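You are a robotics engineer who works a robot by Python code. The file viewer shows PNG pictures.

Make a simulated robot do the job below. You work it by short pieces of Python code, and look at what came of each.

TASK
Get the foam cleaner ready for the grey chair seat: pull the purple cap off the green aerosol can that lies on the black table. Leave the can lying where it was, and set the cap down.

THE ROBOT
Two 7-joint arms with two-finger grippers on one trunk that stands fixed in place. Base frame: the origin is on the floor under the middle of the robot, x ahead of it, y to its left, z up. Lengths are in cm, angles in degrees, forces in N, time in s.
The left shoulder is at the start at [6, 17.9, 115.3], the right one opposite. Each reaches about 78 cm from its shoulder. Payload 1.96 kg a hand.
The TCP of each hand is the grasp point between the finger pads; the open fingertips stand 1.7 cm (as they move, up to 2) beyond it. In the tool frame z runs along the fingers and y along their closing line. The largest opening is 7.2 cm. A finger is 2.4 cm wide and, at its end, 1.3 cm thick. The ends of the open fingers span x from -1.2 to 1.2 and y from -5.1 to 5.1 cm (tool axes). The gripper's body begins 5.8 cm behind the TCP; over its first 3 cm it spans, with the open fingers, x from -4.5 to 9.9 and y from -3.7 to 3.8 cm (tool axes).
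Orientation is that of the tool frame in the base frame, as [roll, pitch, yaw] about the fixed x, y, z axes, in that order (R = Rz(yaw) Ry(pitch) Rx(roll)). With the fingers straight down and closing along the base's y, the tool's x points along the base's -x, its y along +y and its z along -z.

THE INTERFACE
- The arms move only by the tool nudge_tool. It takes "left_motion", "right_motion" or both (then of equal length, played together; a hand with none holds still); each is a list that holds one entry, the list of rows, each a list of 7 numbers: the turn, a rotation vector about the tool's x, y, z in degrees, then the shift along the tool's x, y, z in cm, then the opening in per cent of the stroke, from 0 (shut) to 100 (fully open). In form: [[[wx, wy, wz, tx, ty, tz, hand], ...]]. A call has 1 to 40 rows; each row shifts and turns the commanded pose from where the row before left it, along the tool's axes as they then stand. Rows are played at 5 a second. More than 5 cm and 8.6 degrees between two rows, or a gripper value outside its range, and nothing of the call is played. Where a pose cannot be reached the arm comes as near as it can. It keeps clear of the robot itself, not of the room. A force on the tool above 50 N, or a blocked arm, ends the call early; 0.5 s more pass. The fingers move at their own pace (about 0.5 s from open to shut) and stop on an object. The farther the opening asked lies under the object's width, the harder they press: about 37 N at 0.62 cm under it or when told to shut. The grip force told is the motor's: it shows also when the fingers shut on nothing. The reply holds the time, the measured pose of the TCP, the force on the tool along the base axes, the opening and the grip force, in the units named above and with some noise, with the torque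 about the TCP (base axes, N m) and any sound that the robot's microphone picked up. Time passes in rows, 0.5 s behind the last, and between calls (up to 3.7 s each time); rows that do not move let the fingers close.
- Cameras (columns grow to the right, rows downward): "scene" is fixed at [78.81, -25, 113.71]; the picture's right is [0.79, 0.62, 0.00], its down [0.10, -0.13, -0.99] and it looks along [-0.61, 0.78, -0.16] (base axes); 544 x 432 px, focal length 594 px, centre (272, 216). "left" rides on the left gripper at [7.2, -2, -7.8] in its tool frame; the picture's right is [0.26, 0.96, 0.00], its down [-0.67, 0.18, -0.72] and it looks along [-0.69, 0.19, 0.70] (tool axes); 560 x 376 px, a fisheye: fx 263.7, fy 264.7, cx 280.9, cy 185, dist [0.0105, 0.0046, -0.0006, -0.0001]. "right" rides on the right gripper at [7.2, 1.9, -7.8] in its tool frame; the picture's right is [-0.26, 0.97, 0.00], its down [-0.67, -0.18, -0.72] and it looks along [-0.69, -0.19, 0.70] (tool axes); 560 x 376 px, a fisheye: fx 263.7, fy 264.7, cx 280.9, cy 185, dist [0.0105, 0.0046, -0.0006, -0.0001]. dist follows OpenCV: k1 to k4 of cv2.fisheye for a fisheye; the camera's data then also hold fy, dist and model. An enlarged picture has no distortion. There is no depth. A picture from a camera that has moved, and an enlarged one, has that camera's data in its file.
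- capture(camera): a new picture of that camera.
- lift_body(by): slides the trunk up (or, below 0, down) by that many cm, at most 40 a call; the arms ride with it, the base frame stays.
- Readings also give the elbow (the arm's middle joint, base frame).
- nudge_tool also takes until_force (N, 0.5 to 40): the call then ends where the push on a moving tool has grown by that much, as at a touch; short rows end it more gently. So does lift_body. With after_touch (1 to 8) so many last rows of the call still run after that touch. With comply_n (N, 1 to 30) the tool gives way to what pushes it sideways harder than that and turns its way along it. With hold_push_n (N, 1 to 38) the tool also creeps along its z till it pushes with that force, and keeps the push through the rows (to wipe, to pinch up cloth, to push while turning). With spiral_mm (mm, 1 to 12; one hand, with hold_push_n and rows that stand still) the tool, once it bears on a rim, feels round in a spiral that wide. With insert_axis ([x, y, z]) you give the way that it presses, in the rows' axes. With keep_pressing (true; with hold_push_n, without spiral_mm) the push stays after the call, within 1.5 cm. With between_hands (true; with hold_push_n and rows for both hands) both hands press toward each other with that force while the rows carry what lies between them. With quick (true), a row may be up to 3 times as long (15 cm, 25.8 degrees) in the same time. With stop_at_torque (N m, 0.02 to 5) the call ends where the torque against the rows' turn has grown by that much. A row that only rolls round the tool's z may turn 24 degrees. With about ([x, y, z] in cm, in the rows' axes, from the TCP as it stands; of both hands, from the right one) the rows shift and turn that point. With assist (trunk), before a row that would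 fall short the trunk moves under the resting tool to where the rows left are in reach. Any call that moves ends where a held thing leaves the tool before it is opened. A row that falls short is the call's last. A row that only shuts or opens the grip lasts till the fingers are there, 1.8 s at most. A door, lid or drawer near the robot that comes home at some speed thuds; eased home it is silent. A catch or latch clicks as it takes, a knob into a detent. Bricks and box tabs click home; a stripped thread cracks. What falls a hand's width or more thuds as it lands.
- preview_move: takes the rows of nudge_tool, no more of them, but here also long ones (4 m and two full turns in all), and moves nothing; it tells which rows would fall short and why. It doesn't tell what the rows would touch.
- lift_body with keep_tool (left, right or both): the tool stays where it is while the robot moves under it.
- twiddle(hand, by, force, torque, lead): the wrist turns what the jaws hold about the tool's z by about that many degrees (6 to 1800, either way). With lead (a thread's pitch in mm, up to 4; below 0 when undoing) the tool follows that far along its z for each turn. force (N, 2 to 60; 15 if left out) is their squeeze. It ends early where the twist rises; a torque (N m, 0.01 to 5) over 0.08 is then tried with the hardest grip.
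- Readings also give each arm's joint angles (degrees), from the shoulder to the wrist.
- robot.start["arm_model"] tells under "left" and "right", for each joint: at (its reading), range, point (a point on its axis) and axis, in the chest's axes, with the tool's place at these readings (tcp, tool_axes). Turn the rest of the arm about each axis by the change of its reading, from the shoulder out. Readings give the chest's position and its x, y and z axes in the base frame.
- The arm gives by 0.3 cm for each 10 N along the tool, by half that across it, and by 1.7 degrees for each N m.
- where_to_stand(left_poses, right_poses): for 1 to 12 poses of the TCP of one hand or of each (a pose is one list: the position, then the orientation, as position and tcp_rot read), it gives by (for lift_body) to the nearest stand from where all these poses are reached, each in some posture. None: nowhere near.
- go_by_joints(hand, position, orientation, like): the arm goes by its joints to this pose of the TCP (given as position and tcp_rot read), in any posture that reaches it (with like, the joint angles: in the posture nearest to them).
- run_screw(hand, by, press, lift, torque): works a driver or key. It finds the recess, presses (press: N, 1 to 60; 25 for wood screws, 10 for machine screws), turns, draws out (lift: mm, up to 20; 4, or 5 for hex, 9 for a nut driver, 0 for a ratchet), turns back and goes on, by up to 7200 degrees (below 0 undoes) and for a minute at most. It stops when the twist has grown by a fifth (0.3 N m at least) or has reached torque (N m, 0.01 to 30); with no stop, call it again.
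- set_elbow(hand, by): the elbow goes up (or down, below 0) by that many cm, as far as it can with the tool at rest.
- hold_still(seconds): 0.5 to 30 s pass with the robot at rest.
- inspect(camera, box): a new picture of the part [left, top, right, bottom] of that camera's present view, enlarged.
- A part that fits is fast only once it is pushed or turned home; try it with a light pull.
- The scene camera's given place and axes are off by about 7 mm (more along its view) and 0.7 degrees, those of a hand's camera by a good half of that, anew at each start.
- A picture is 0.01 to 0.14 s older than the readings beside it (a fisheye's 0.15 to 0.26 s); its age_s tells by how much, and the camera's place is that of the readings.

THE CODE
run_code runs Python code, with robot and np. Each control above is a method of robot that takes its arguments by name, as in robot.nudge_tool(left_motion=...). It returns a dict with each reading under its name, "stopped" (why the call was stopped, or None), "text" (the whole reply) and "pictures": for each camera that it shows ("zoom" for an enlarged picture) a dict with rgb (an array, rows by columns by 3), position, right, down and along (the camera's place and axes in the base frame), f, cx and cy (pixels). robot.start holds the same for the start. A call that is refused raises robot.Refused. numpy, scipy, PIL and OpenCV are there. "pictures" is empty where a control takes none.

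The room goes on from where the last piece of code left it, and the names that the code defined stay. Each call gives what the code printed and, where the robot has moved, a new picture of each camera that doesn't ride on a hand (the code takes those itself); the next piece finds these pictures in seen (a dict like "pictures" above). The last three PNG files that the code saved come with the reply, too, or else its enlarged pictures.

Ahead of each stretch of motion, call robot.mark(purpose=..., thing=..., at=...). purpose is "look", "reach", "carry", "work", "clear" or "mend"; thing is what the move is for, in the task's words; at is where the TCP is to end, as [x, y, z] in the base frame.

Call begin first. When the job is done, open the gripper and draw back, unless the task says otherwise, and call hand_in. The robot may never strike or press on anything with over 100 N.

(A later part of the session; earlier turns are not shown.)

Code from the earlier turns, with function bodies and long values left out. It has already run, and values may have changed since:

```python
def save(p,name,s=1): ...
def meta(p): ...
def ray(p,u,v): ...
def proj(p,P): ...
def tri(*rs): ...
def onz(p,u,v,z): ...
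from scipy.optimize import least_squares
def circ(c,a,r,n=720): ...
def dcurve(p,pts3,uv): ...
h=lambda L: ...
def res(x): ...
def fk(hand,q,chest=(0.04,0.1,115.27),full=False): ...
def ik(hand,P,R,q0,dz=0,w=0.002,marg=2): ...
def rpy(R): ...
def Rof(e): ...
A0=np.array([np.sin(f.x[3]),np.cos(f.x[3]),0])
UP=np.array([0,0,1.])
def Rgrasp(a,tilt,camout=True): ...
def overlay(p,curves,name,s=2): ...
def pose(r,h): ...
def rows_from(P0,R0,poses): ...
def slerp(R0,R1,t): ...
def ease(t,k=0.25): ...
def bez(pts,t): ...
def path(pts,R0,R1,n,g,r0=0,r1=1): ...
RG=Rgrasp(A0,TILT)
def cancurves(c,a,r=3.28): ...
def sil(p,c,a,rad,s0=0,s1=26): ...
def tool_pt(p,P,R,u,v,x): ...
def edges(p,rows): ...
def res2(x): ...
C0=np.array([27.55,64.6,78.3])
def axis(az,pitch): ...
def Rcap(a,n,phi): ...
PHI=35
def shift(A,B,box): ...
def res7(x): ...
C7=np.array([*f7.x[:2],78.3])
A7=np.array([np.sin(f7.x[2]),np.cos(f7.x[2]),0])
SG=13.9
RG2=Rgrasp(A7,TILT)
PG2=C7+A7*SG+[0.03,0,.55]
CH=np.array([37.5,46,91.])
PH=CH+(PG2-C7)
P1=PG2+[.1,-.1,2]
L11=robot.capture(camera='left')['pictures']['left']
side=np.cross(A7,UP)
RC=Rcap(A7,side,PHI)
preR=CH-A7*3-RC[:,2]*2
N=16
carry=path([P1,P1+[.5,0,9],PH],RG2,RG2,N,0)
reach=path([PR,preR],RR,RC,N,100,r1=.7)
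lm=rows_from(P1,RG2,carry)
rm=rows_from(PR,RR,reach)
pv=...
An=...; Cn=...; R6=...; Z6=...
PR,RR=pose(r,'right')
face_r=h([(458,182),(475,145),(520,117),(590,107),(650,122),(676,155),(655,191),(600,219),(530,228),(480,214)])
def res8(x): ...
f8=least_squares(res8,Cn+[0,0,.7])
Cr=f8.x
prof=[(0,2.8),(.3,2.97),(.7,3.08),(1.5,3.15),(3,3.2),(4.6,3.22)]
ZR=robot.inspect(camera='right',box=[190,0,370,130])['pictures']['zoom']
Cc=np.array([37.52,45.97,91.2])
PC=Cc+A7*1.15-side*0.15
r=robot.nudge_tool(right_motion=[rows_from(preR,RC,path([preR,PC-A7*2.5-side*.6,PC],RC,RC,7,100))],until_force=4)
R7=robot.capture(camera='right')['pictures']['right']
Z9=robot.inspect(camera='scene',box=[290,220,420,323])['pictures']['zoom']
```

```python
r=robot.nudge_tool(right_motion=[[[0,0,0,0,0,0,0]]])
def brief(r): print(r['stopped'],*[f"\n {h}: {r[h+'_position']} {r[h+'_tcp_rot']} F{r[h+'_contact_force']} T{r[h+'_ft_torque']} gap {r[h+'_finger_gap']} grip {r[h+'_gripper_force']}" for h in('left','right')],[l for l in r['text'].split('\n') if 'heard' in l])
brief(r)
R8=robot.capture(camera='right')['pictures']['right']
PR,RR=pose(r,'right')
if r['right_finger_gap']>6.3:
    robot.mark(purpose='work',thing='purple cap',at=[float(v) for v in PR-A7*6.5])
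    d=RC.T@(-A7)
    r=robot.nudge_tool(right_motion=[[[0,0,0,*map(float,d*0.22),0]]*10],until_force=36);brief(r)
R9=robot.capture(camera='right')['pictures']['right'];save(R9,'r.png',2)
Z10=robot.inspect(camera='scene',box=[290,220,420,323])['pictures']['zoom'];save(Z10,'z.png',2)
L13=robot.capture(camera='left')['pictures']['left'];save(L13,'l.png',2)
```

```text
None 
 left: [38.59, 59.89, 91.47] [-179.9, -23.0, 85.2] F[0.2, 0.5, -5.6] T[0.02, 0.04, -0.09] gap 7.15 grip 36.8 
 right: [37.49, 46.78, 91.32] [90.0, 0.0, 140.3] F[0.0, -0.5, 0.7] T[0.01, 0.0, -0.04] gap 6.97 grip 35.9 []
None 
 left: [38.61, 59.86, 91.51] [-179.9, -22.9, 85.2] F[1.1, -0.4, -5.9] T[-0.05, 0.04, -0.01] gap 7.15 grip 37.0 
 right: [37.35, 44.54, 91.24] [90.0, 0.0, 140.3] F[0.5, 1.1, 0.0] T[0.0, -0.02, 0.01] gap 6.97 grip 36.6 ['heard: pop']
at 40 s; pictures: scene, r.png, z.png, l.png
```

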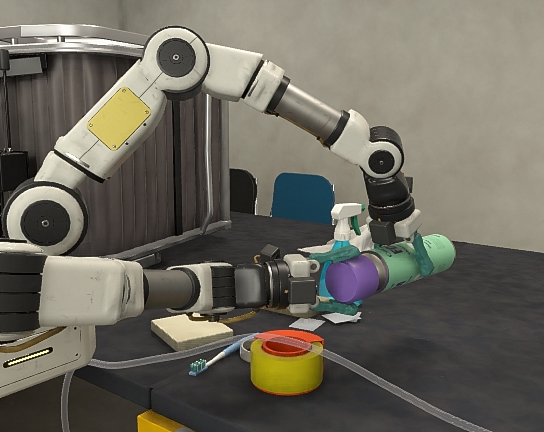

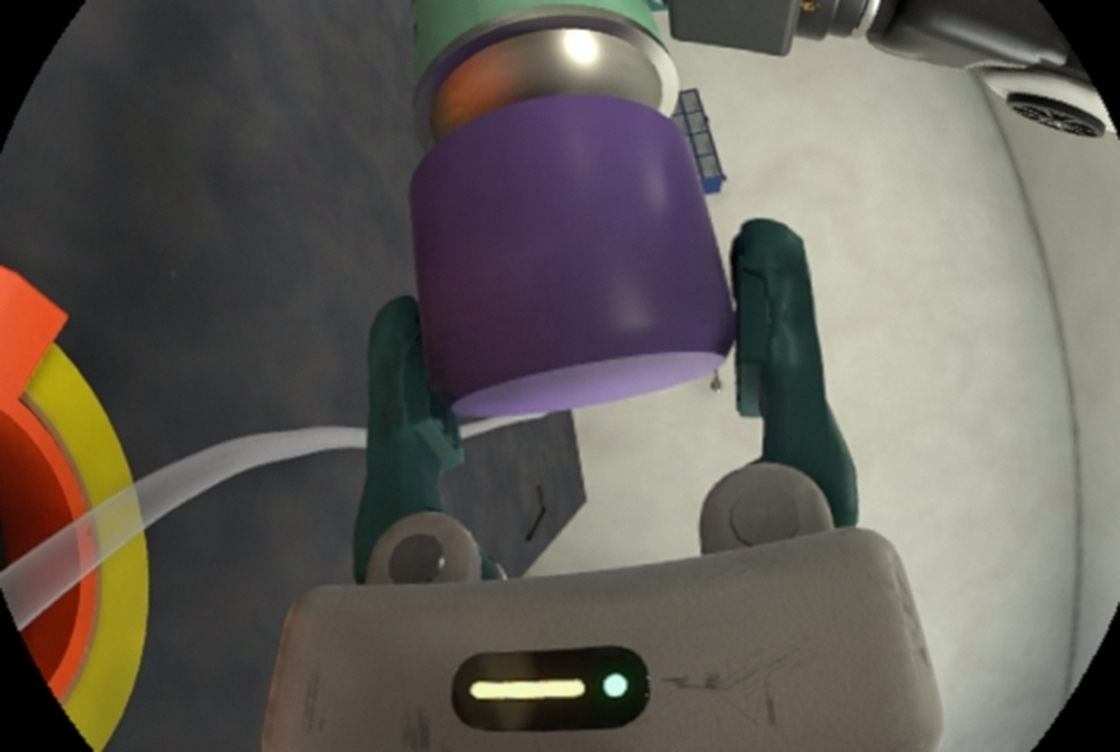

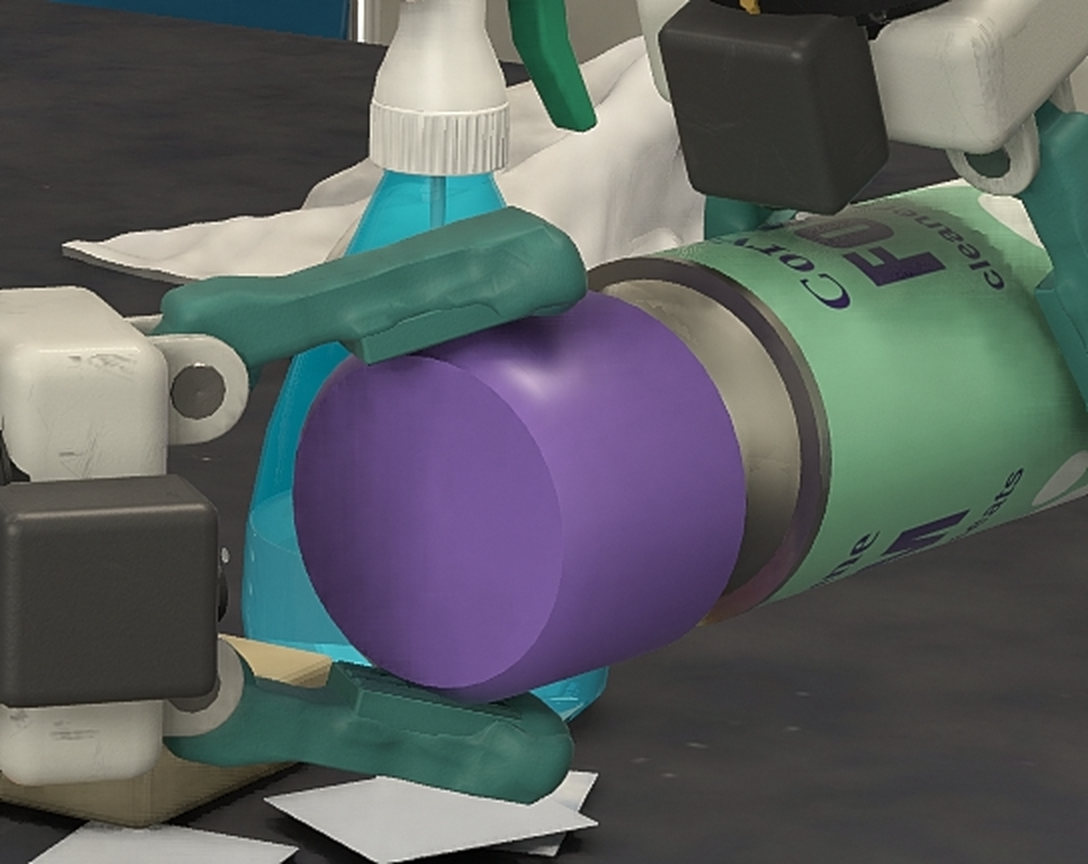

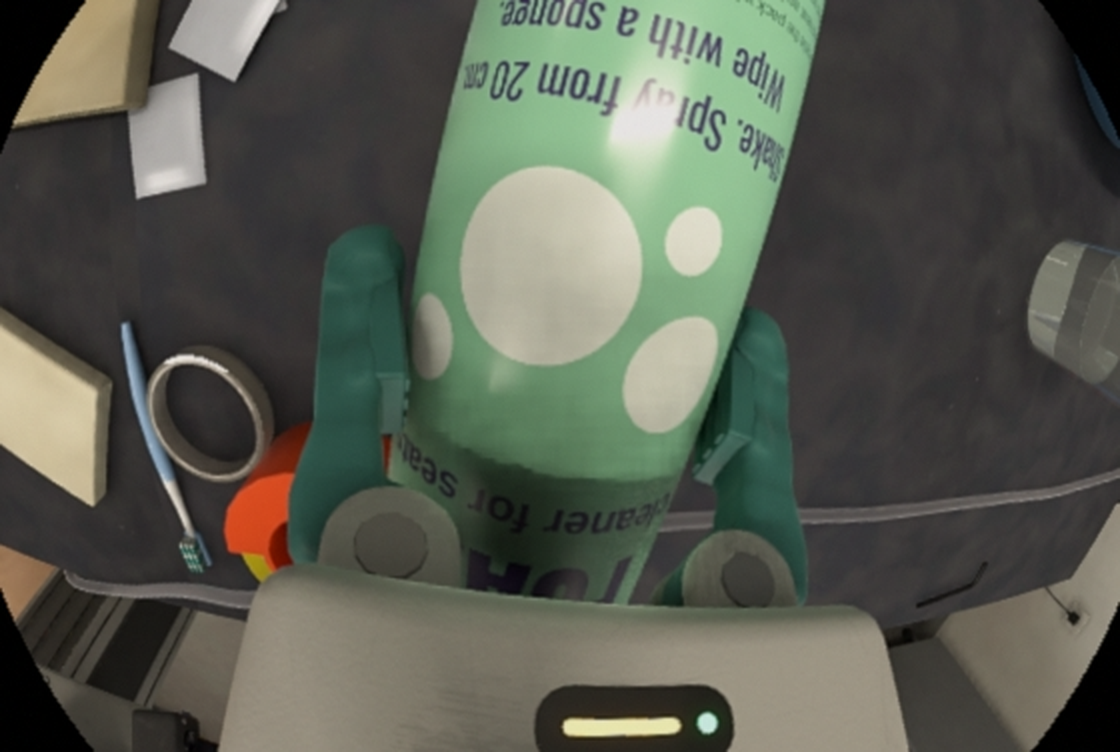

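```python
r=robot.nudge_tool(right_motion=[[[0,0,0,*map(float,d*k),0] for k in(.5,1,1.3,1,.5)]]);brief(r)
Z11=robot.inspect(camera='scene',box=[280,220,410,323])['pictures']['zoom'];save(Z11,'a.png',2)
PBACK=C0+A0*SG+[0,0,.5]
PB1=PBACK+[0,0,1.2]
rows=rows_from(PH,RG2,path([PH,PH+[-2,6,-8],PB1+[1.5,-3,2],PB1],RG2,RG,20,0))
pv=robot.preview_move(left_motion=[rows+rows_from(PB1,RG,[(PBACK-[0,0,.5],RG,0)])])['text'];print(pv)
if pv.startswith('every') and r['stopped'] is None:
    robot.mark(purpose='carry',thing='green aerosol can',at=[float(v) for v in PBACK])
    r=robot.nudge_tool(left_motion=[rows]);brief(r);print(PB1,r['left_joint angles'])
Z12=robot.inspect(camera='scene',box=[300,230,460,357])['pictures']['zoom'];save(Z12,'z.png',2)
L14=robot.capture(camera='left')['pictures']['left'];save(L14,'l.png',2)
```

```text
None 
 left: [38.6, 59.86, 91.5] [-179.9, -22.9, 85.2] F[0.3, 0.8, -5.9] T[-0.04, 0.05, 0.02] gap 7.15 grip 36.9 
 right: [36.84, 40.26, 91.24] [90.1, 0.1, 140.4] F[0.6, -0.3, 0.2] T[0.02, -0.03, -0.02] gap 6.97 grip 36.4 []
every row is in reach
None 
 left: [28.86, 78.4, 79.89] [-179.9, -22.9, 84.6] F[-0.4, 0.5, -5.6] T[-0.03, 0.02, -0.02] gap 7.1 grip 36.8 
 right: [36.86, 40.29, 91.23] [90.1, 0.1, 140.2] F[-0.6, 0.2, 0.2] T[0.0, -0.06, 0.0] gap 6.97 grip 36.4 []
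[28.87 78.44 80.  ] [72.8, 73.4, 15.6, 38.0, -27.2, 49.0, -152.1]
at 45 s; pictures: scene, a.png, z.png, l.png
```

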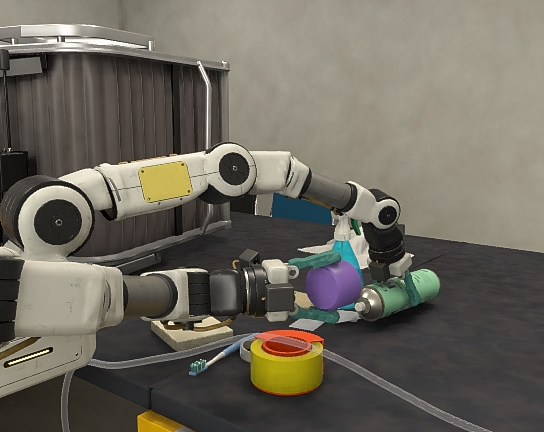

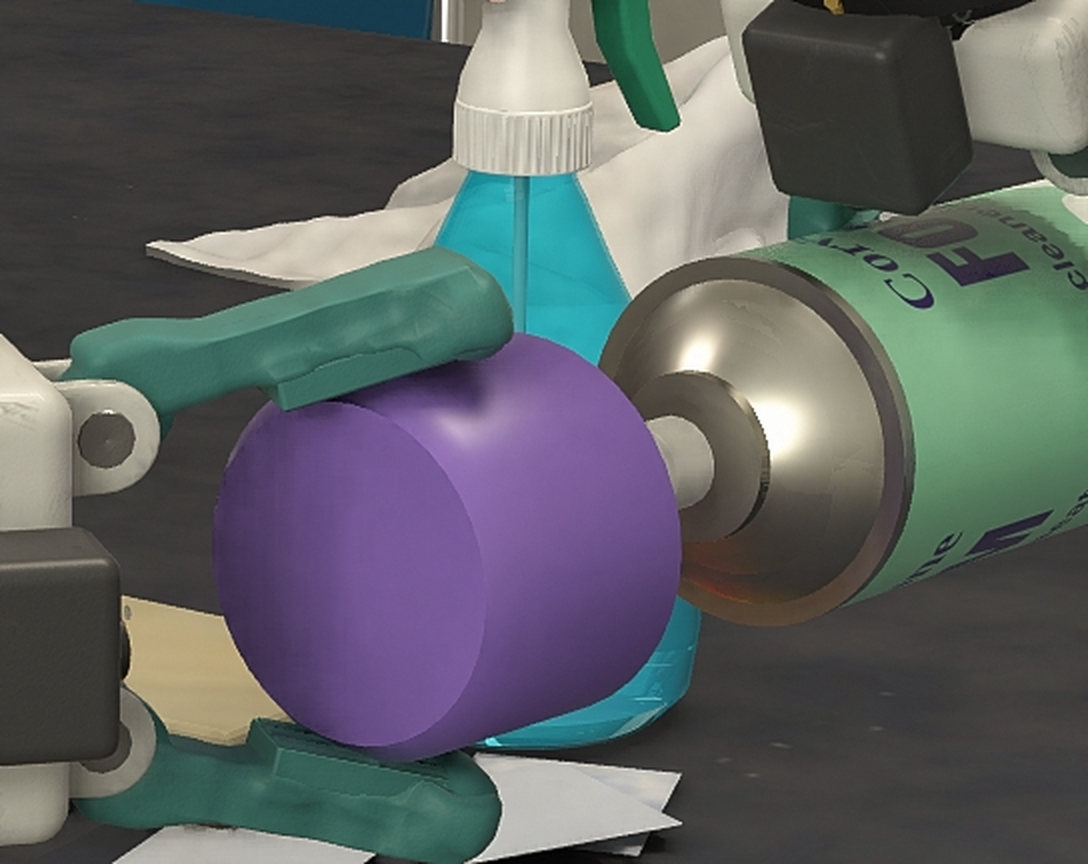

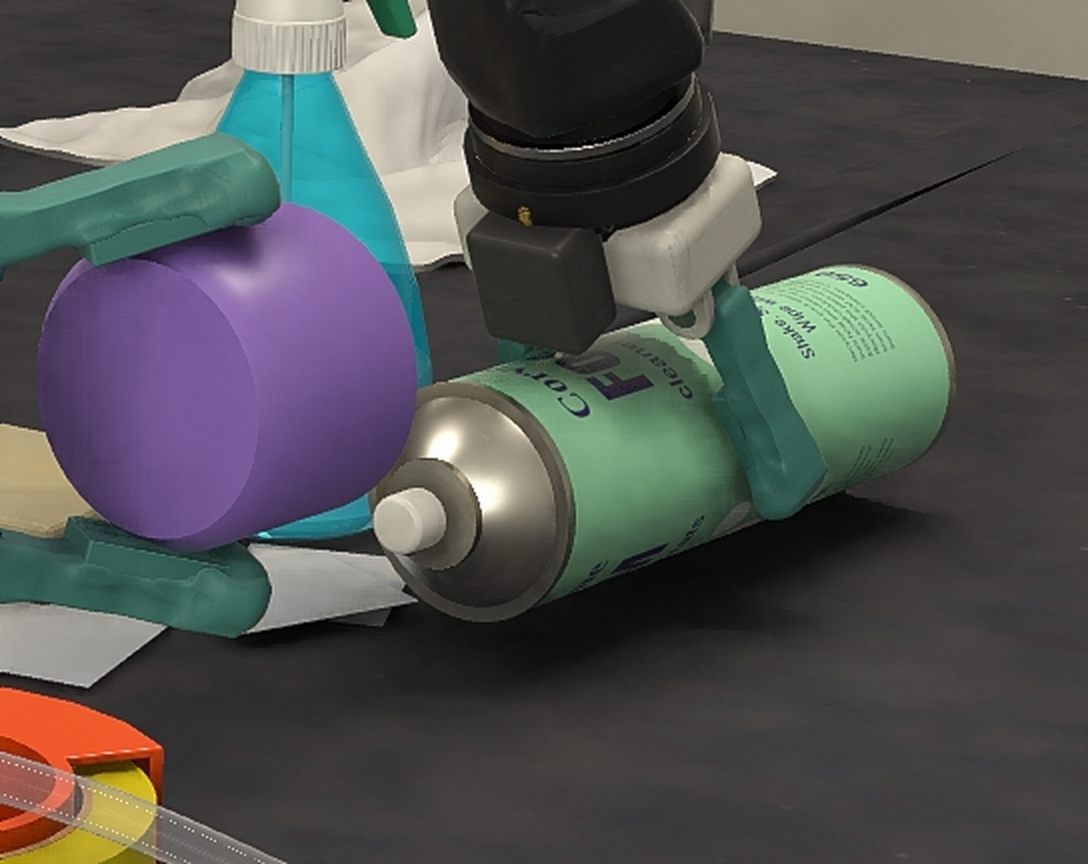

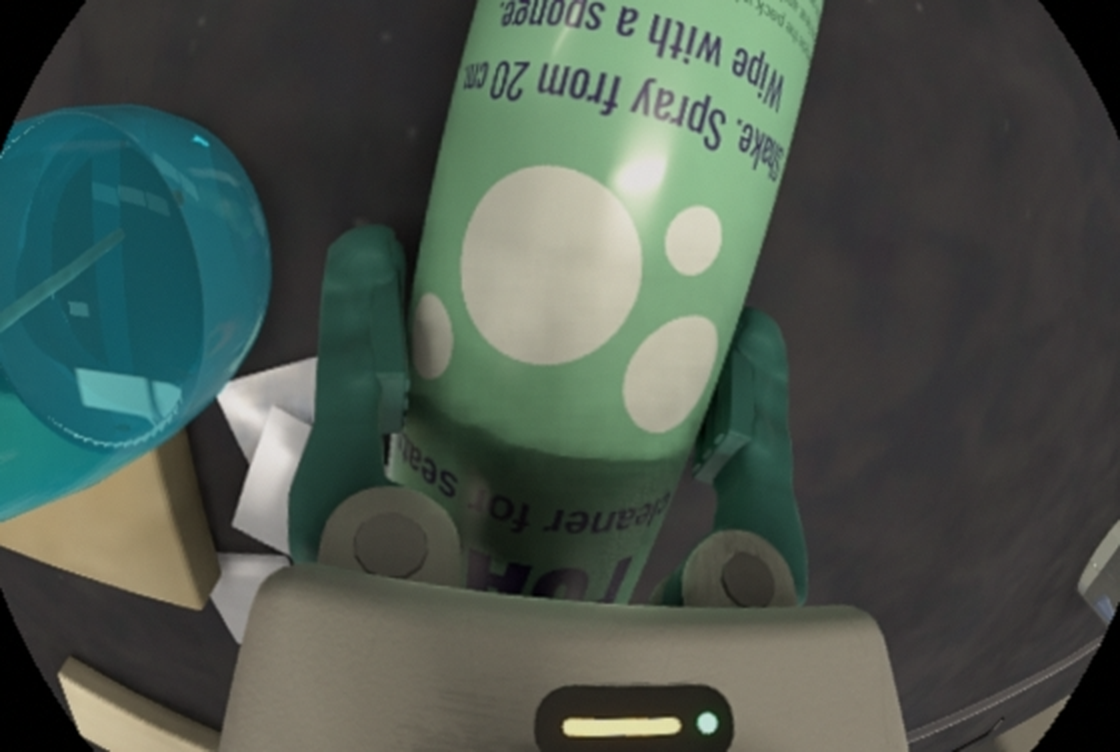

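```python
dn=RG.T@(-UP)
r=robot.nudge_tool(left_motion=[[[0,0,0,*map(float,dn*k),0] for k in[.3,.3,.2]+[.12]*8]],until_force=5.5);brief(r)
Z12=robot.inspect(camera='scene',box=[300,230,460,357])['pictures']['zoom'];save(Z12,'z.png',2)
```

```text
stopped in row 10 (left hand): the force on the tool changed by as much as was asked; the commanded pose now lies on the row's line, as far along as the tool got 
 left: [28.77, 78.42, 78.8] [-179.7, -23.1, 84.5] F[-0.9, -0.1, -3.9] T[0.11, 0.01, 0.01] gap 7.1 grip 36.7 
 right: [37.08, 40.32, 91.27] [90.1, 0.1, 140.2] F[0.0, 0.2, -0.3] T[-0.03, 0.0, -0.01] gap 6.97 grip 35.7 []
at 48 s; pictures: scene, z.png
```

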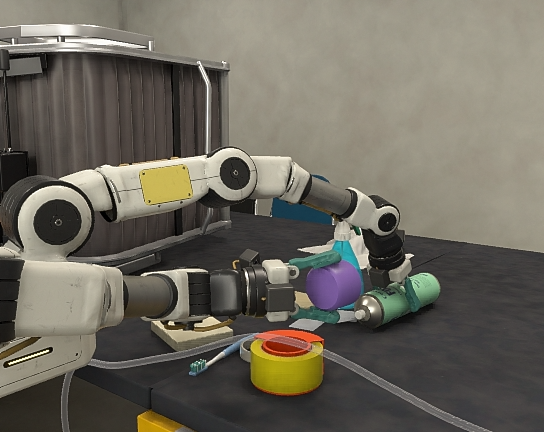

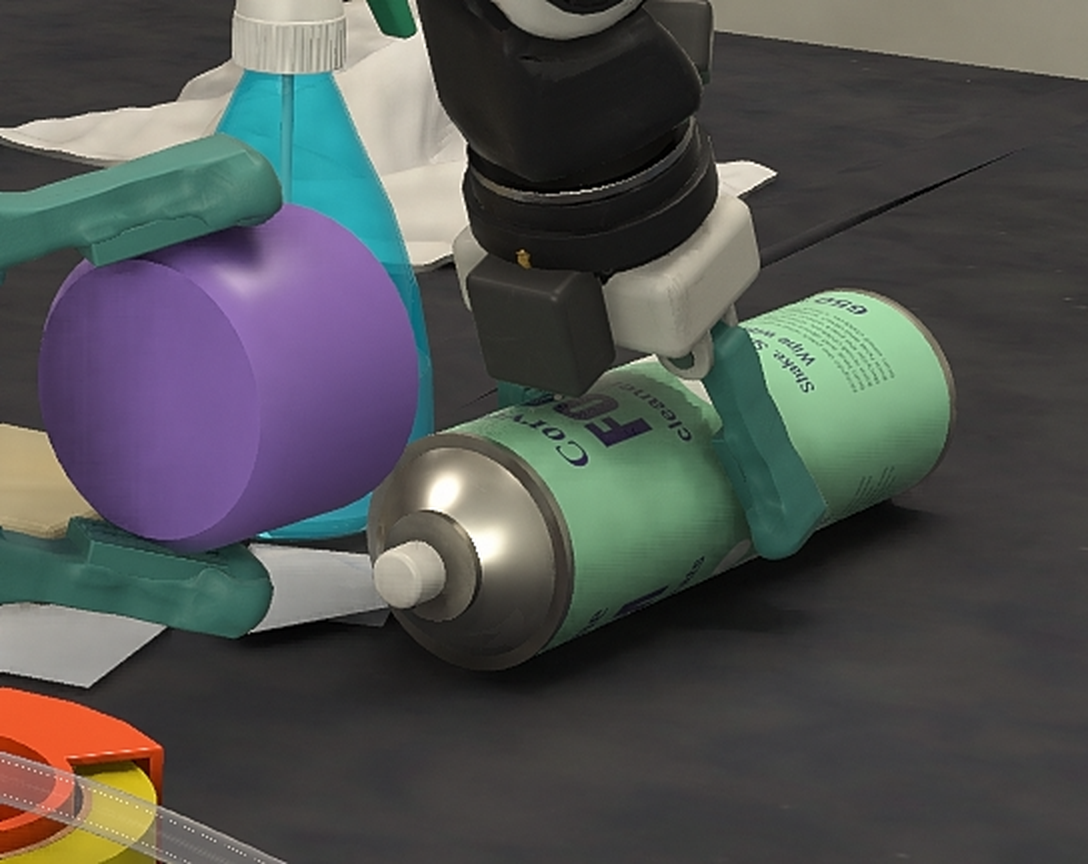

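```python
PL,RL=pose(r,'left')
PLe=PL-RG[:,2]*15+[1,0,2]
robot.mark(purpose='clear',thing='green aerosol can',at=[float(v) for v in PLe])
r=robot.nudge_tool(left_motion=[[[0,0,0,0,0,0,100]]]);brief(r)
if r['left_gripper_force']<5:
    r=robot.nudge_tool(left_motion=[rows_from(PL,RG,path([PL,PL-RG[:,2]*4,PLe],RG,RG,11,100))]);brief(r)
Z13=robot.inspect(camera='scene',box=[300,230,460,357])['pictures']['zoom'];save(Z13,'z.png',2)
L15=robot.capture(camera='left')['pictures']['left'];overlay(L15,cancurves(C0,A0)+sil(L15,C0,A0,3.28),'l.png')
R10=robot.capture(camera='right')['pictures']['right'];save(R10,'r.png',2)
print(shift(R8,R10,[215,60,360,205]))
```

```text
None 
 left: [28.77, 78.36, 78.97] [179.9, -22.9, 84.7] F[0.8, -0.7, 1.8] T[0.0, 0.01, 0.0] gap 7.23 grip 0.2 
 right: [37.09, 40.28, 91.29] [90.1, 0.1, 140.2] F[-0.3, 0.4, -0.1] T[0.0, 0.0, 0.01] gap 6.97 grip 36.4 []
None 
 left: [29.27, 72.59, 94.78] [179.9, -22.9, 84.7] F[-1.2, -0.1, 0.8] T[-0.01, -0.01, 0.03] gap 7.23 grip 0.1 
 right: [37.08, 40.29, 91.29] [90.1, 0.1, 140.2] F[-0.1, 0.4, -0.4] T[0.0, 0.03, 0.02] gap 6.97 grip 36.1 []
(array([3.16, 2.79], dtype=float32), 0.832)
at 51 s; pictures: scene, z.png, l.png, r.png
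```

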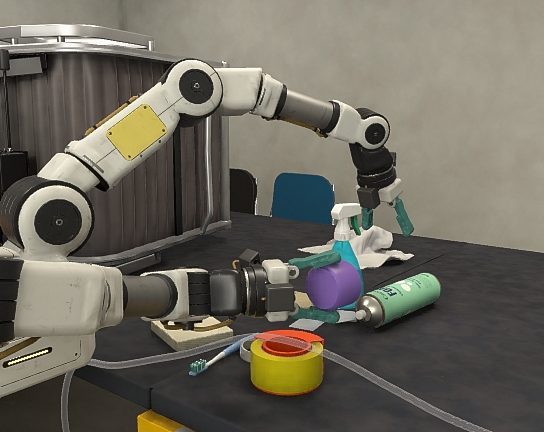

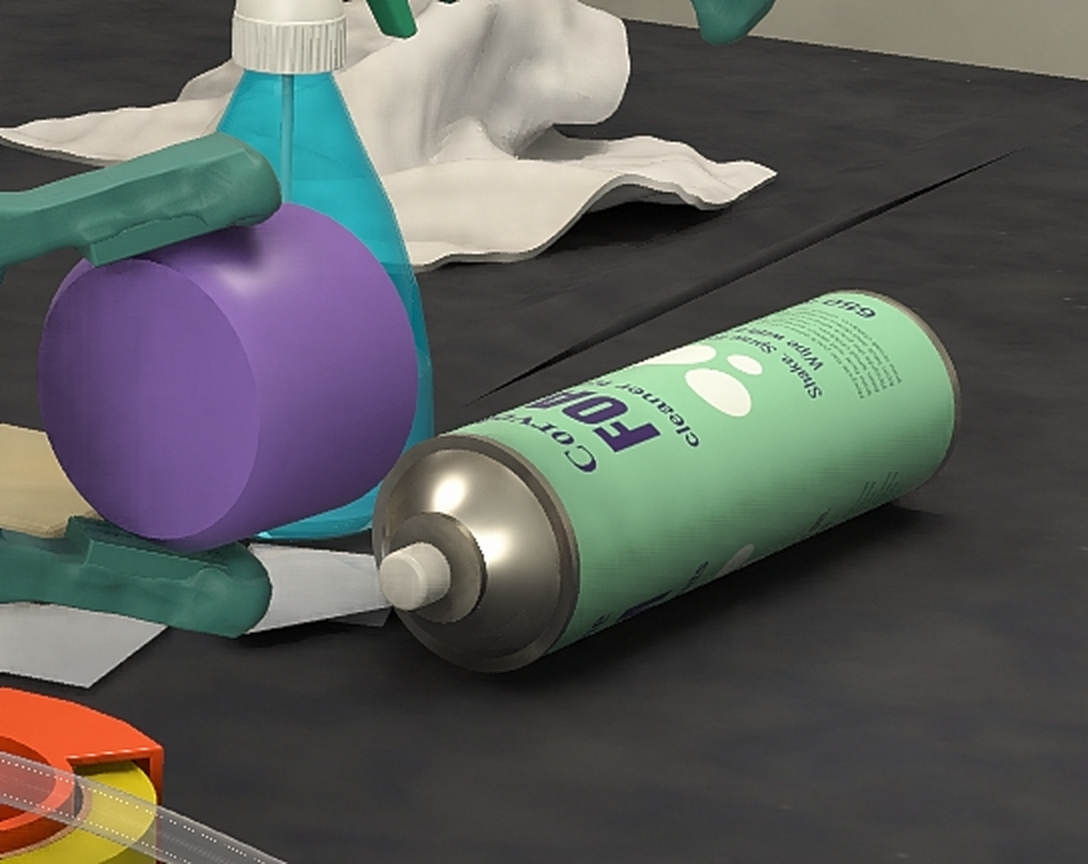

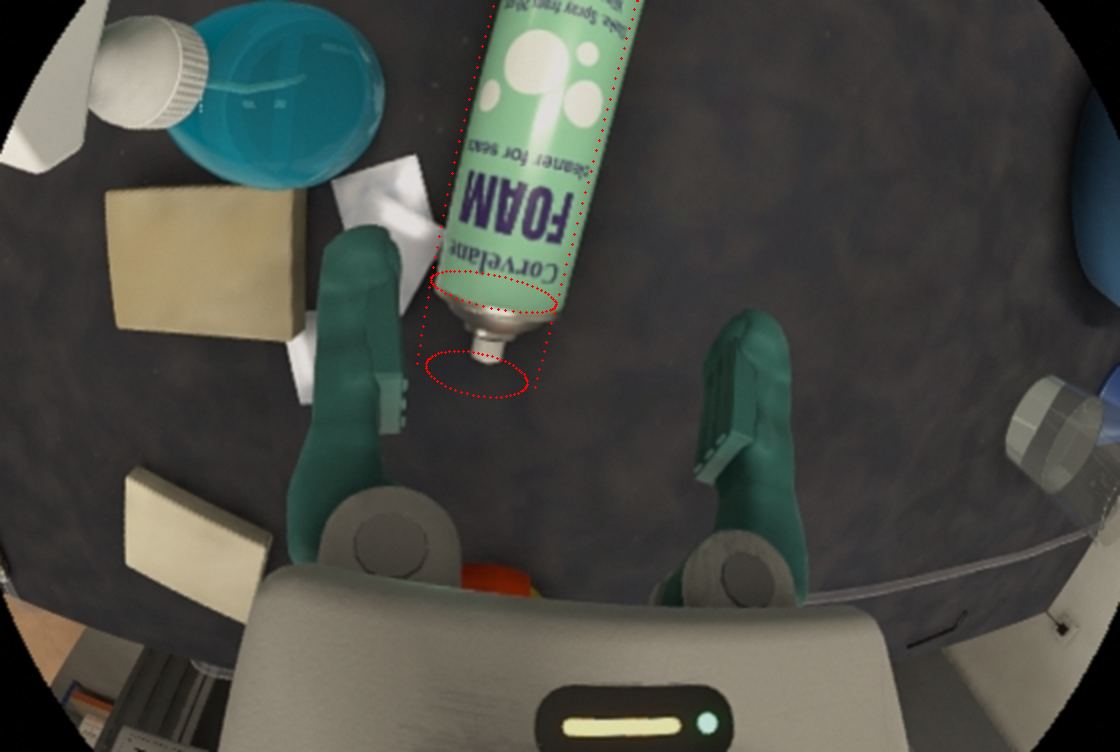

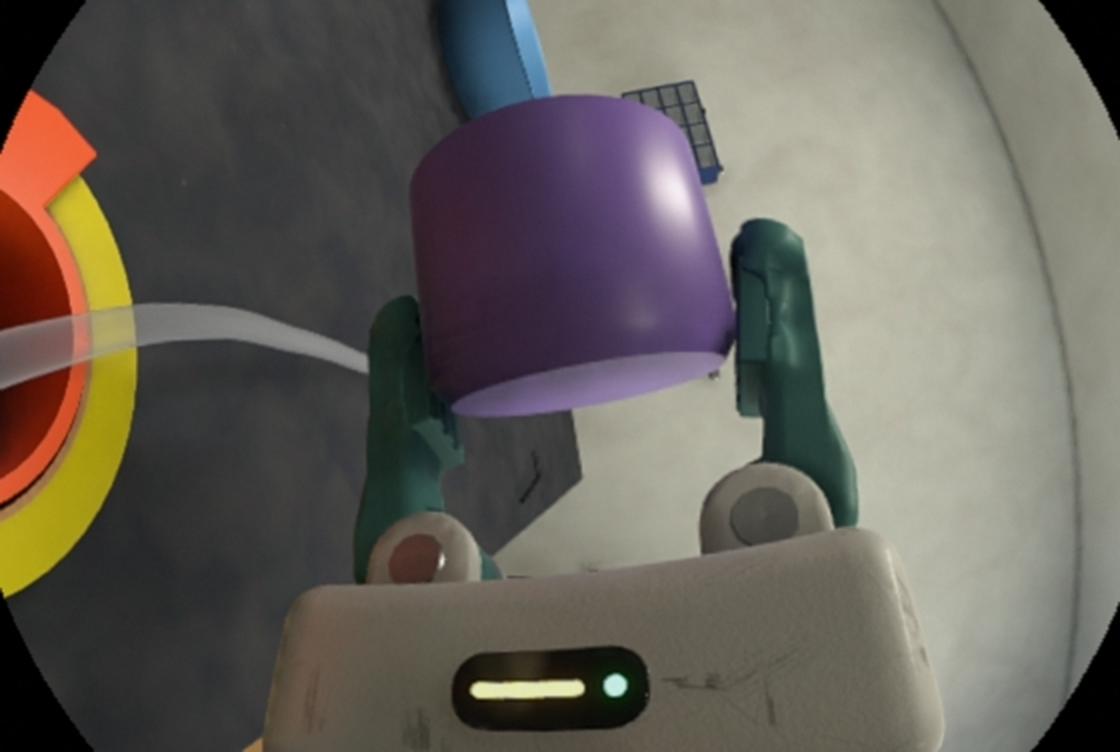

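```python
PR,RR=pose(r,'right')
RS=Rcap(-UP,axis(60,0),PHI);PS=np.array([43.5,36,79.0]);PS1=PS+[0,0,1.5]
ps=path([PR,np.array([43.5,36,90.]),PS1],RC,RS,20,0,r1=.92)
rows=rows_from(PR,RC,ps);print(np.linalg.norm(np.array(rows)[:,:3],axis=1).max())
obs=np.vstack([circ(np.array([29,41.3,z]),UP,rr,40) for z in(77,79,81) for rr in(2,5.6)]+[np.array([[19,36,80.3],[23.3,38.3,82],[29,41,82.5],[35.2,43,81.2],[37.8,43.5,80.4],[41.2,43.9,79.4],[43.5,44,78.7],[46.2,44,78]])])
at=RC.T@A7
key=np.vstack([np.array([[x,y,z] for x in(-4.5,2,9.9) for y in(-3.8,3.8) for z in(-5.8,-9)]+[[x,y,1.7] for x in(-1.2,1.2) for y in(-5.1,5.1)]),circ(at*4,at,3.25,16)])
cl=[(np.linalg.norm((P+key@R.T)[:,None]-obs[None],axis=2).min(),(P+key[:16]@R.T)[:,2].min()) for P,R,_ in ps];print(np.array(cl).T)
pv=robot.preview_move(right_motion=[rows+rows_from(PS1,RS,[(PS-[0,0,.8],RS,0)])])['text'];print(pv)
if pv.startswith('every') and np.array(cl)[:,0].min()>2.5:
    robot.mark(purpose='carry',thing='purple cap',at=[float(v) for v in PS])
    r=robot.nudge_tool(right_motion=[rows]);brief(r);print(rpy(RS),r['right_joint angles'])
    Z14=robot.inspect(camera='scene',box=[250,290,430,432])['pictures']['zoom'];save(Z14,'z.png',2)
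    R11=robot.capture(camera='right')['pictures']['right'];save(R11,'r.png',2)
```

```text
7.7265023845962135
[[ 5.45  5.25  4.72  4.15  4.34  3.36  3.19  4.21  5.61  5.44  5.33  5.28
   4.77  4.29  4.31  4.21  3.97  3.93  3.86  3.85]
 [86.15 86.03 85.83 85.56 85.11 84.35 83.69 83.11 82.63 82.24 81.93 81.7
  81.53 81.36 80.72 80.03 79.42 78.91 78.55 78.42]]
every row is in reach
None 
 left: [29.15, 72.62, 94.67] [180.0, -22.8, 84.7] F[-0.6, -0.6, 0.7] T[0.02, 0.0, 0.0] gap 7.23 grip 0.0 
 right: [43.34, 35.96, 80.51] [-179.8, 34.8, -120.1] F[0.4, 0.3, -0.1] T[0.0, -0.03, -0.02] gap 6.91 grip 35.6 []
[-180.   35. -120.] [-55.7, 64.8, -2.8, 55.7, 11.6, 25.0, -13.5]
at 55 s; pictures: scene, z.png, r.png
```

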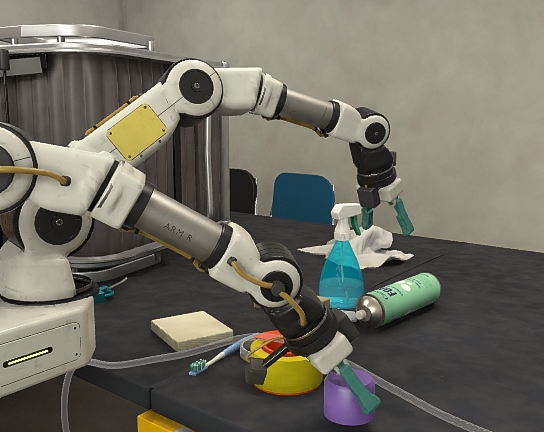

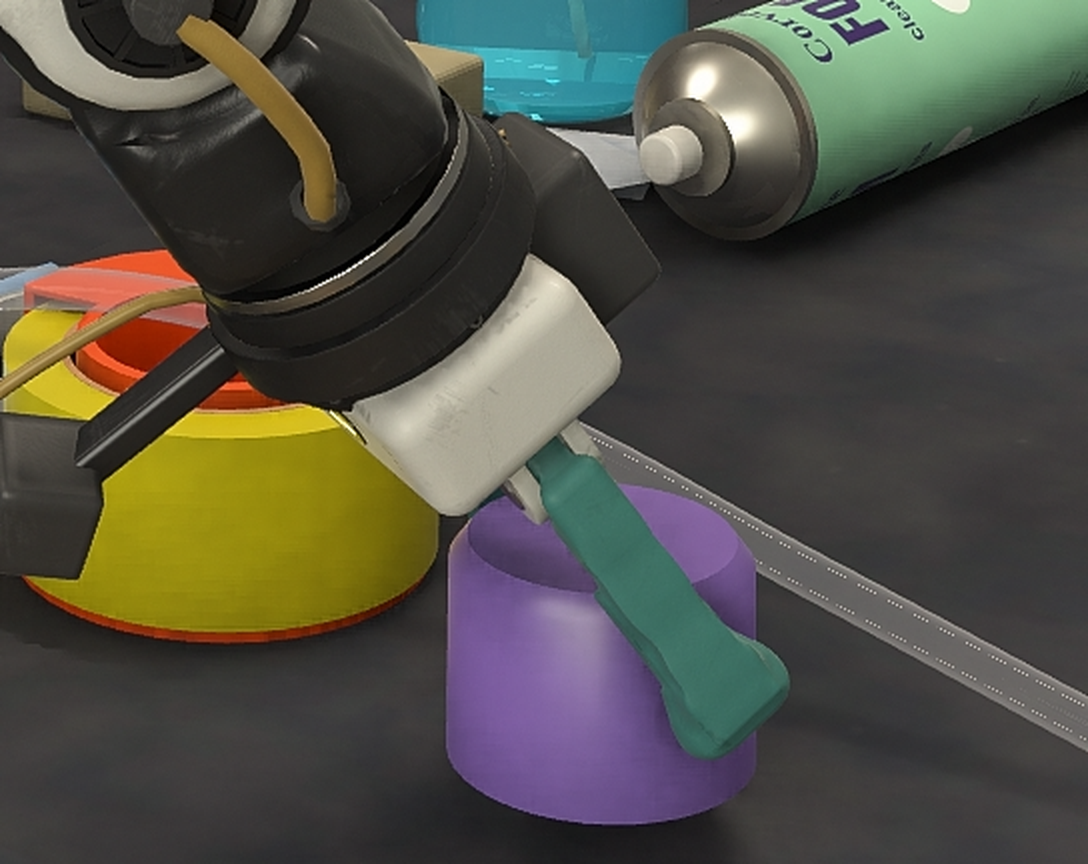

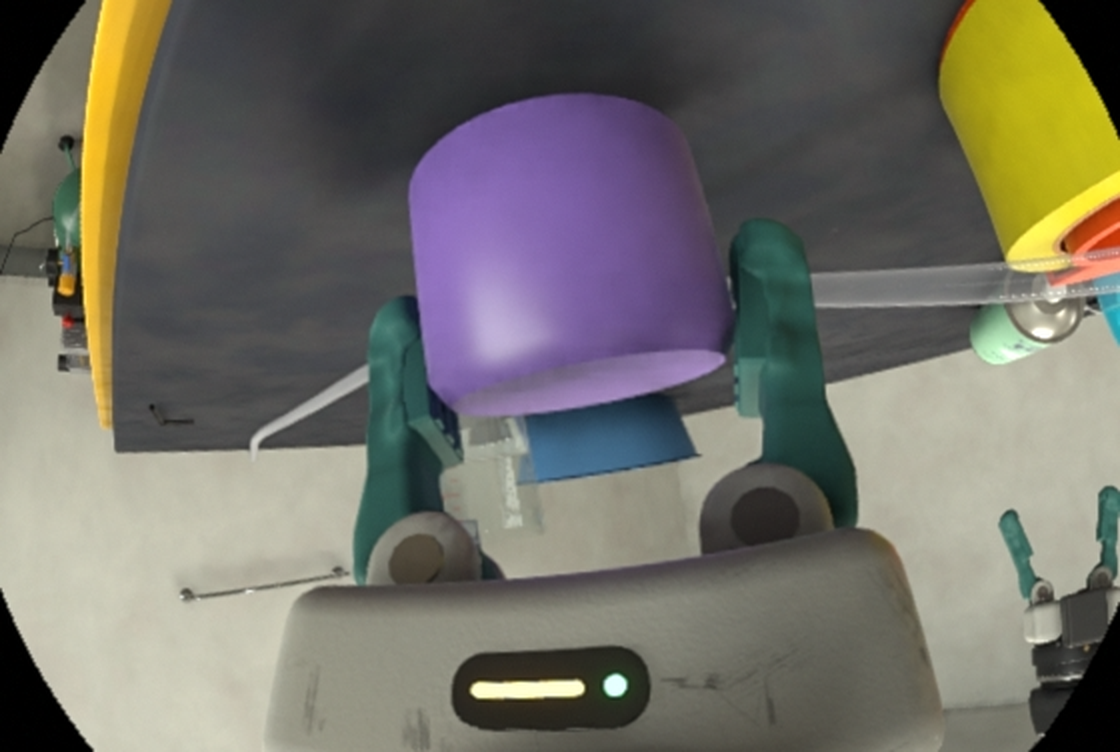

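```python
dn=RS.T@(-UP)
r=robot.nudge_tool(right_motion=[[[0,0,0,*map(float,dn*k),0] for k in[.35,.35,.25]+[.14]*9]],until_force=4);brief(r)
Z14=robot.inspect(camera='scene',box=[250,290,430,432])['pictures']['zoom'];save(Z14,'z.png',2)
R11=robot.capture(camera='right')['pictures']['right'];save(R11,'r.png',2)
```

```text
stopped in row 12 (right hand): the force on the tool changed by as much as was asked; the commanded pose now lies on the row's line, as far along as the tool got 
 left: [29.16, 72.61, 94.67] [180.0, -22.8, 84.7] F[0.5, 0.6, -0.7] T[-0.01, -0.01, 0.03] gap 7.23 grip 0.1 
 right: [43.33, 36.06, 78.63] [-179.8, 34.8, -120.1] F[0.2, 0.0, 1.7] T[0.04, 0.04, 0.02] gap 6.91 grip 35.7 []
at 58 s; pictures: scene, z.png, r.png
```

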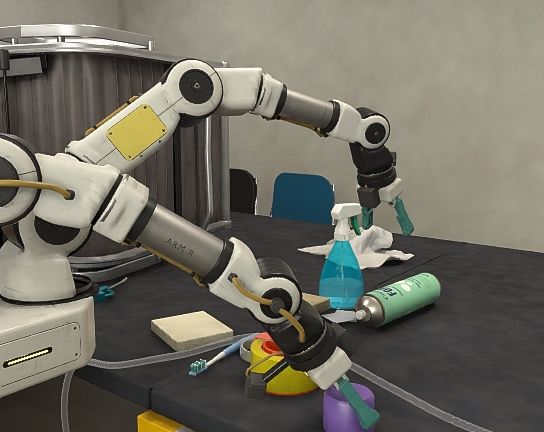

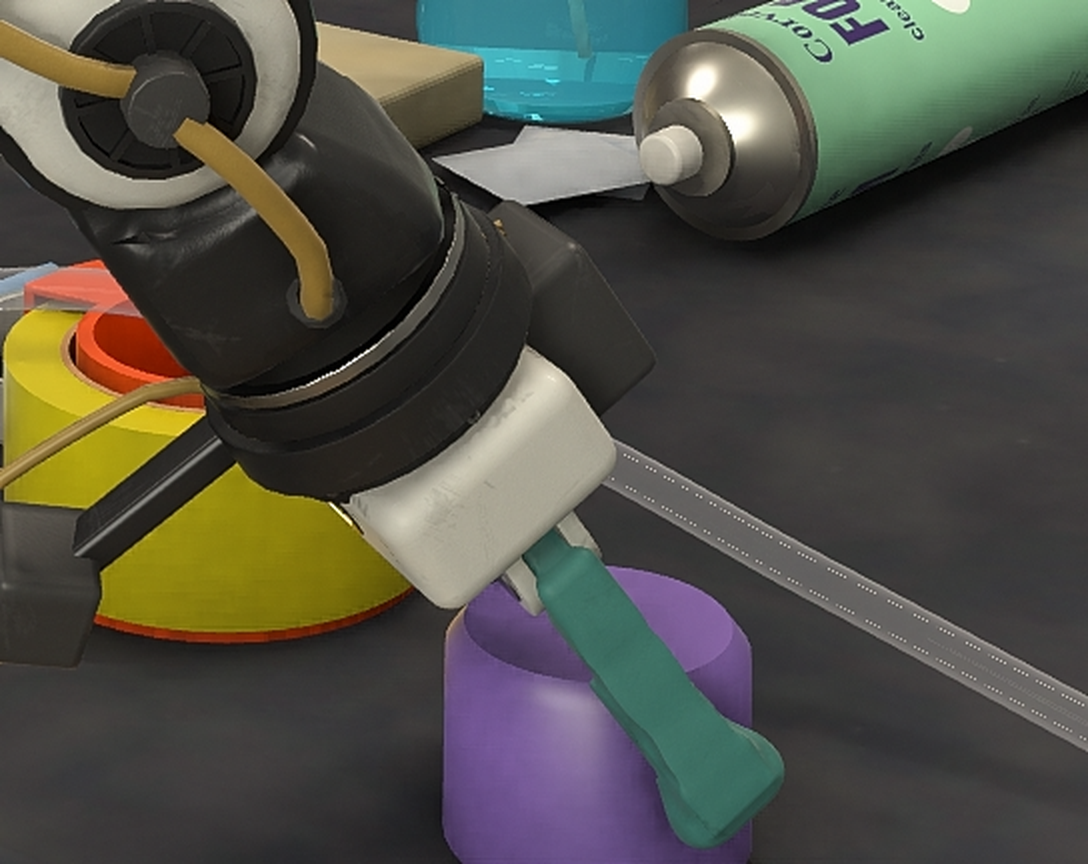

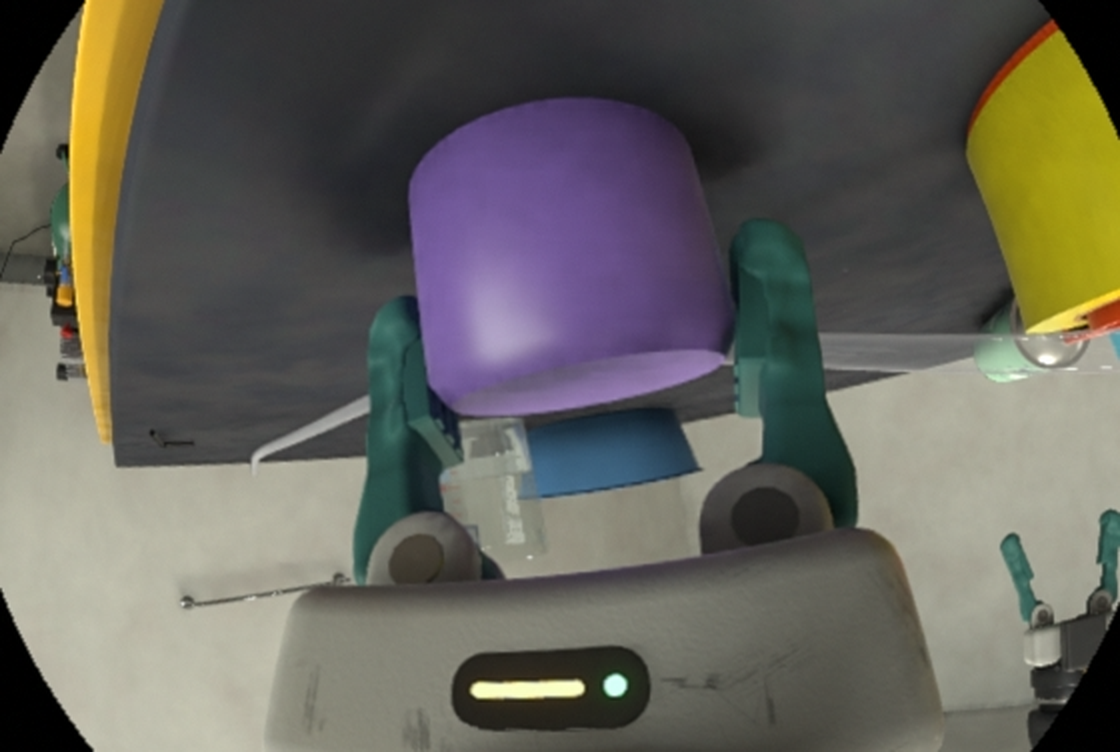

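```python
PR,RR=pose(r,'right')
PRe=PR-RS[:,2]*15+[0,0,3]
robot.mark(purpose='clear',thing='purple cap',at=[float(v) for v in PRe])
r=robot.nudge_tool(right_motion=[[[0,0,0,0,0,0,100]]]);brief(r)
if r['right_gripper_force']<5:
    r=robot.nudge_tool(right_motion=[rows_from(PR,RS,path([PR,PR-RS[:,2]*4,PRe],RS,RS,11,100))]);brief(r)
r=robot.hold_still(seconds=1)
Z15=robot.inspect(camera='scene',box=[300,230,460,357])['pictures']['zoom'];save(Z15,'z.png',2)
a9=robot.inspect(camera='scene',box=[170,300,370,432])['pictures']['zoom'];save(a9,'a.png',2)
R12=robot.capture(camera='right')['pictures']['right'];save(R12,'r.png',2)
print(shift(Z13,Z15,[230,140,490,340]))
```

```text
None 
 left: [29.15, 72.62, 94.67] [180.0, -22.8, 84.7] F[0.6, 0.7, 0.1] T[-0.01, -0.01, 0.0] gap 7.23 grip 0.1 
 right: [43.36, 36.01, 78.57] [-179.9, 34.7, -120.1] F[-0.8, 0.4, 0.6] T[0.0, 0.02, -0.01] gap 7.2 grip 0.1 []
None 
 left: [29.16, 72.61, 94.66] [180.0, -22.8, 84.7] F[-0.7, -0.8, 0.6] T[0.0, 0.0, 0.0] gap 7.23 grip 0.1 
 right: [39.2, 28.54, 93.93] [-179.9, 34.8, -120.1] F[-0.7, 0.2, 0.3] T[-0.03, -0.02, -0.02] gap 7.2 grip 0.1 []
(array([-0.  ,  0.01], dtype=float32), 0.999)
at 63 s; pictures: scene, z.png, a.png, r.png
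```

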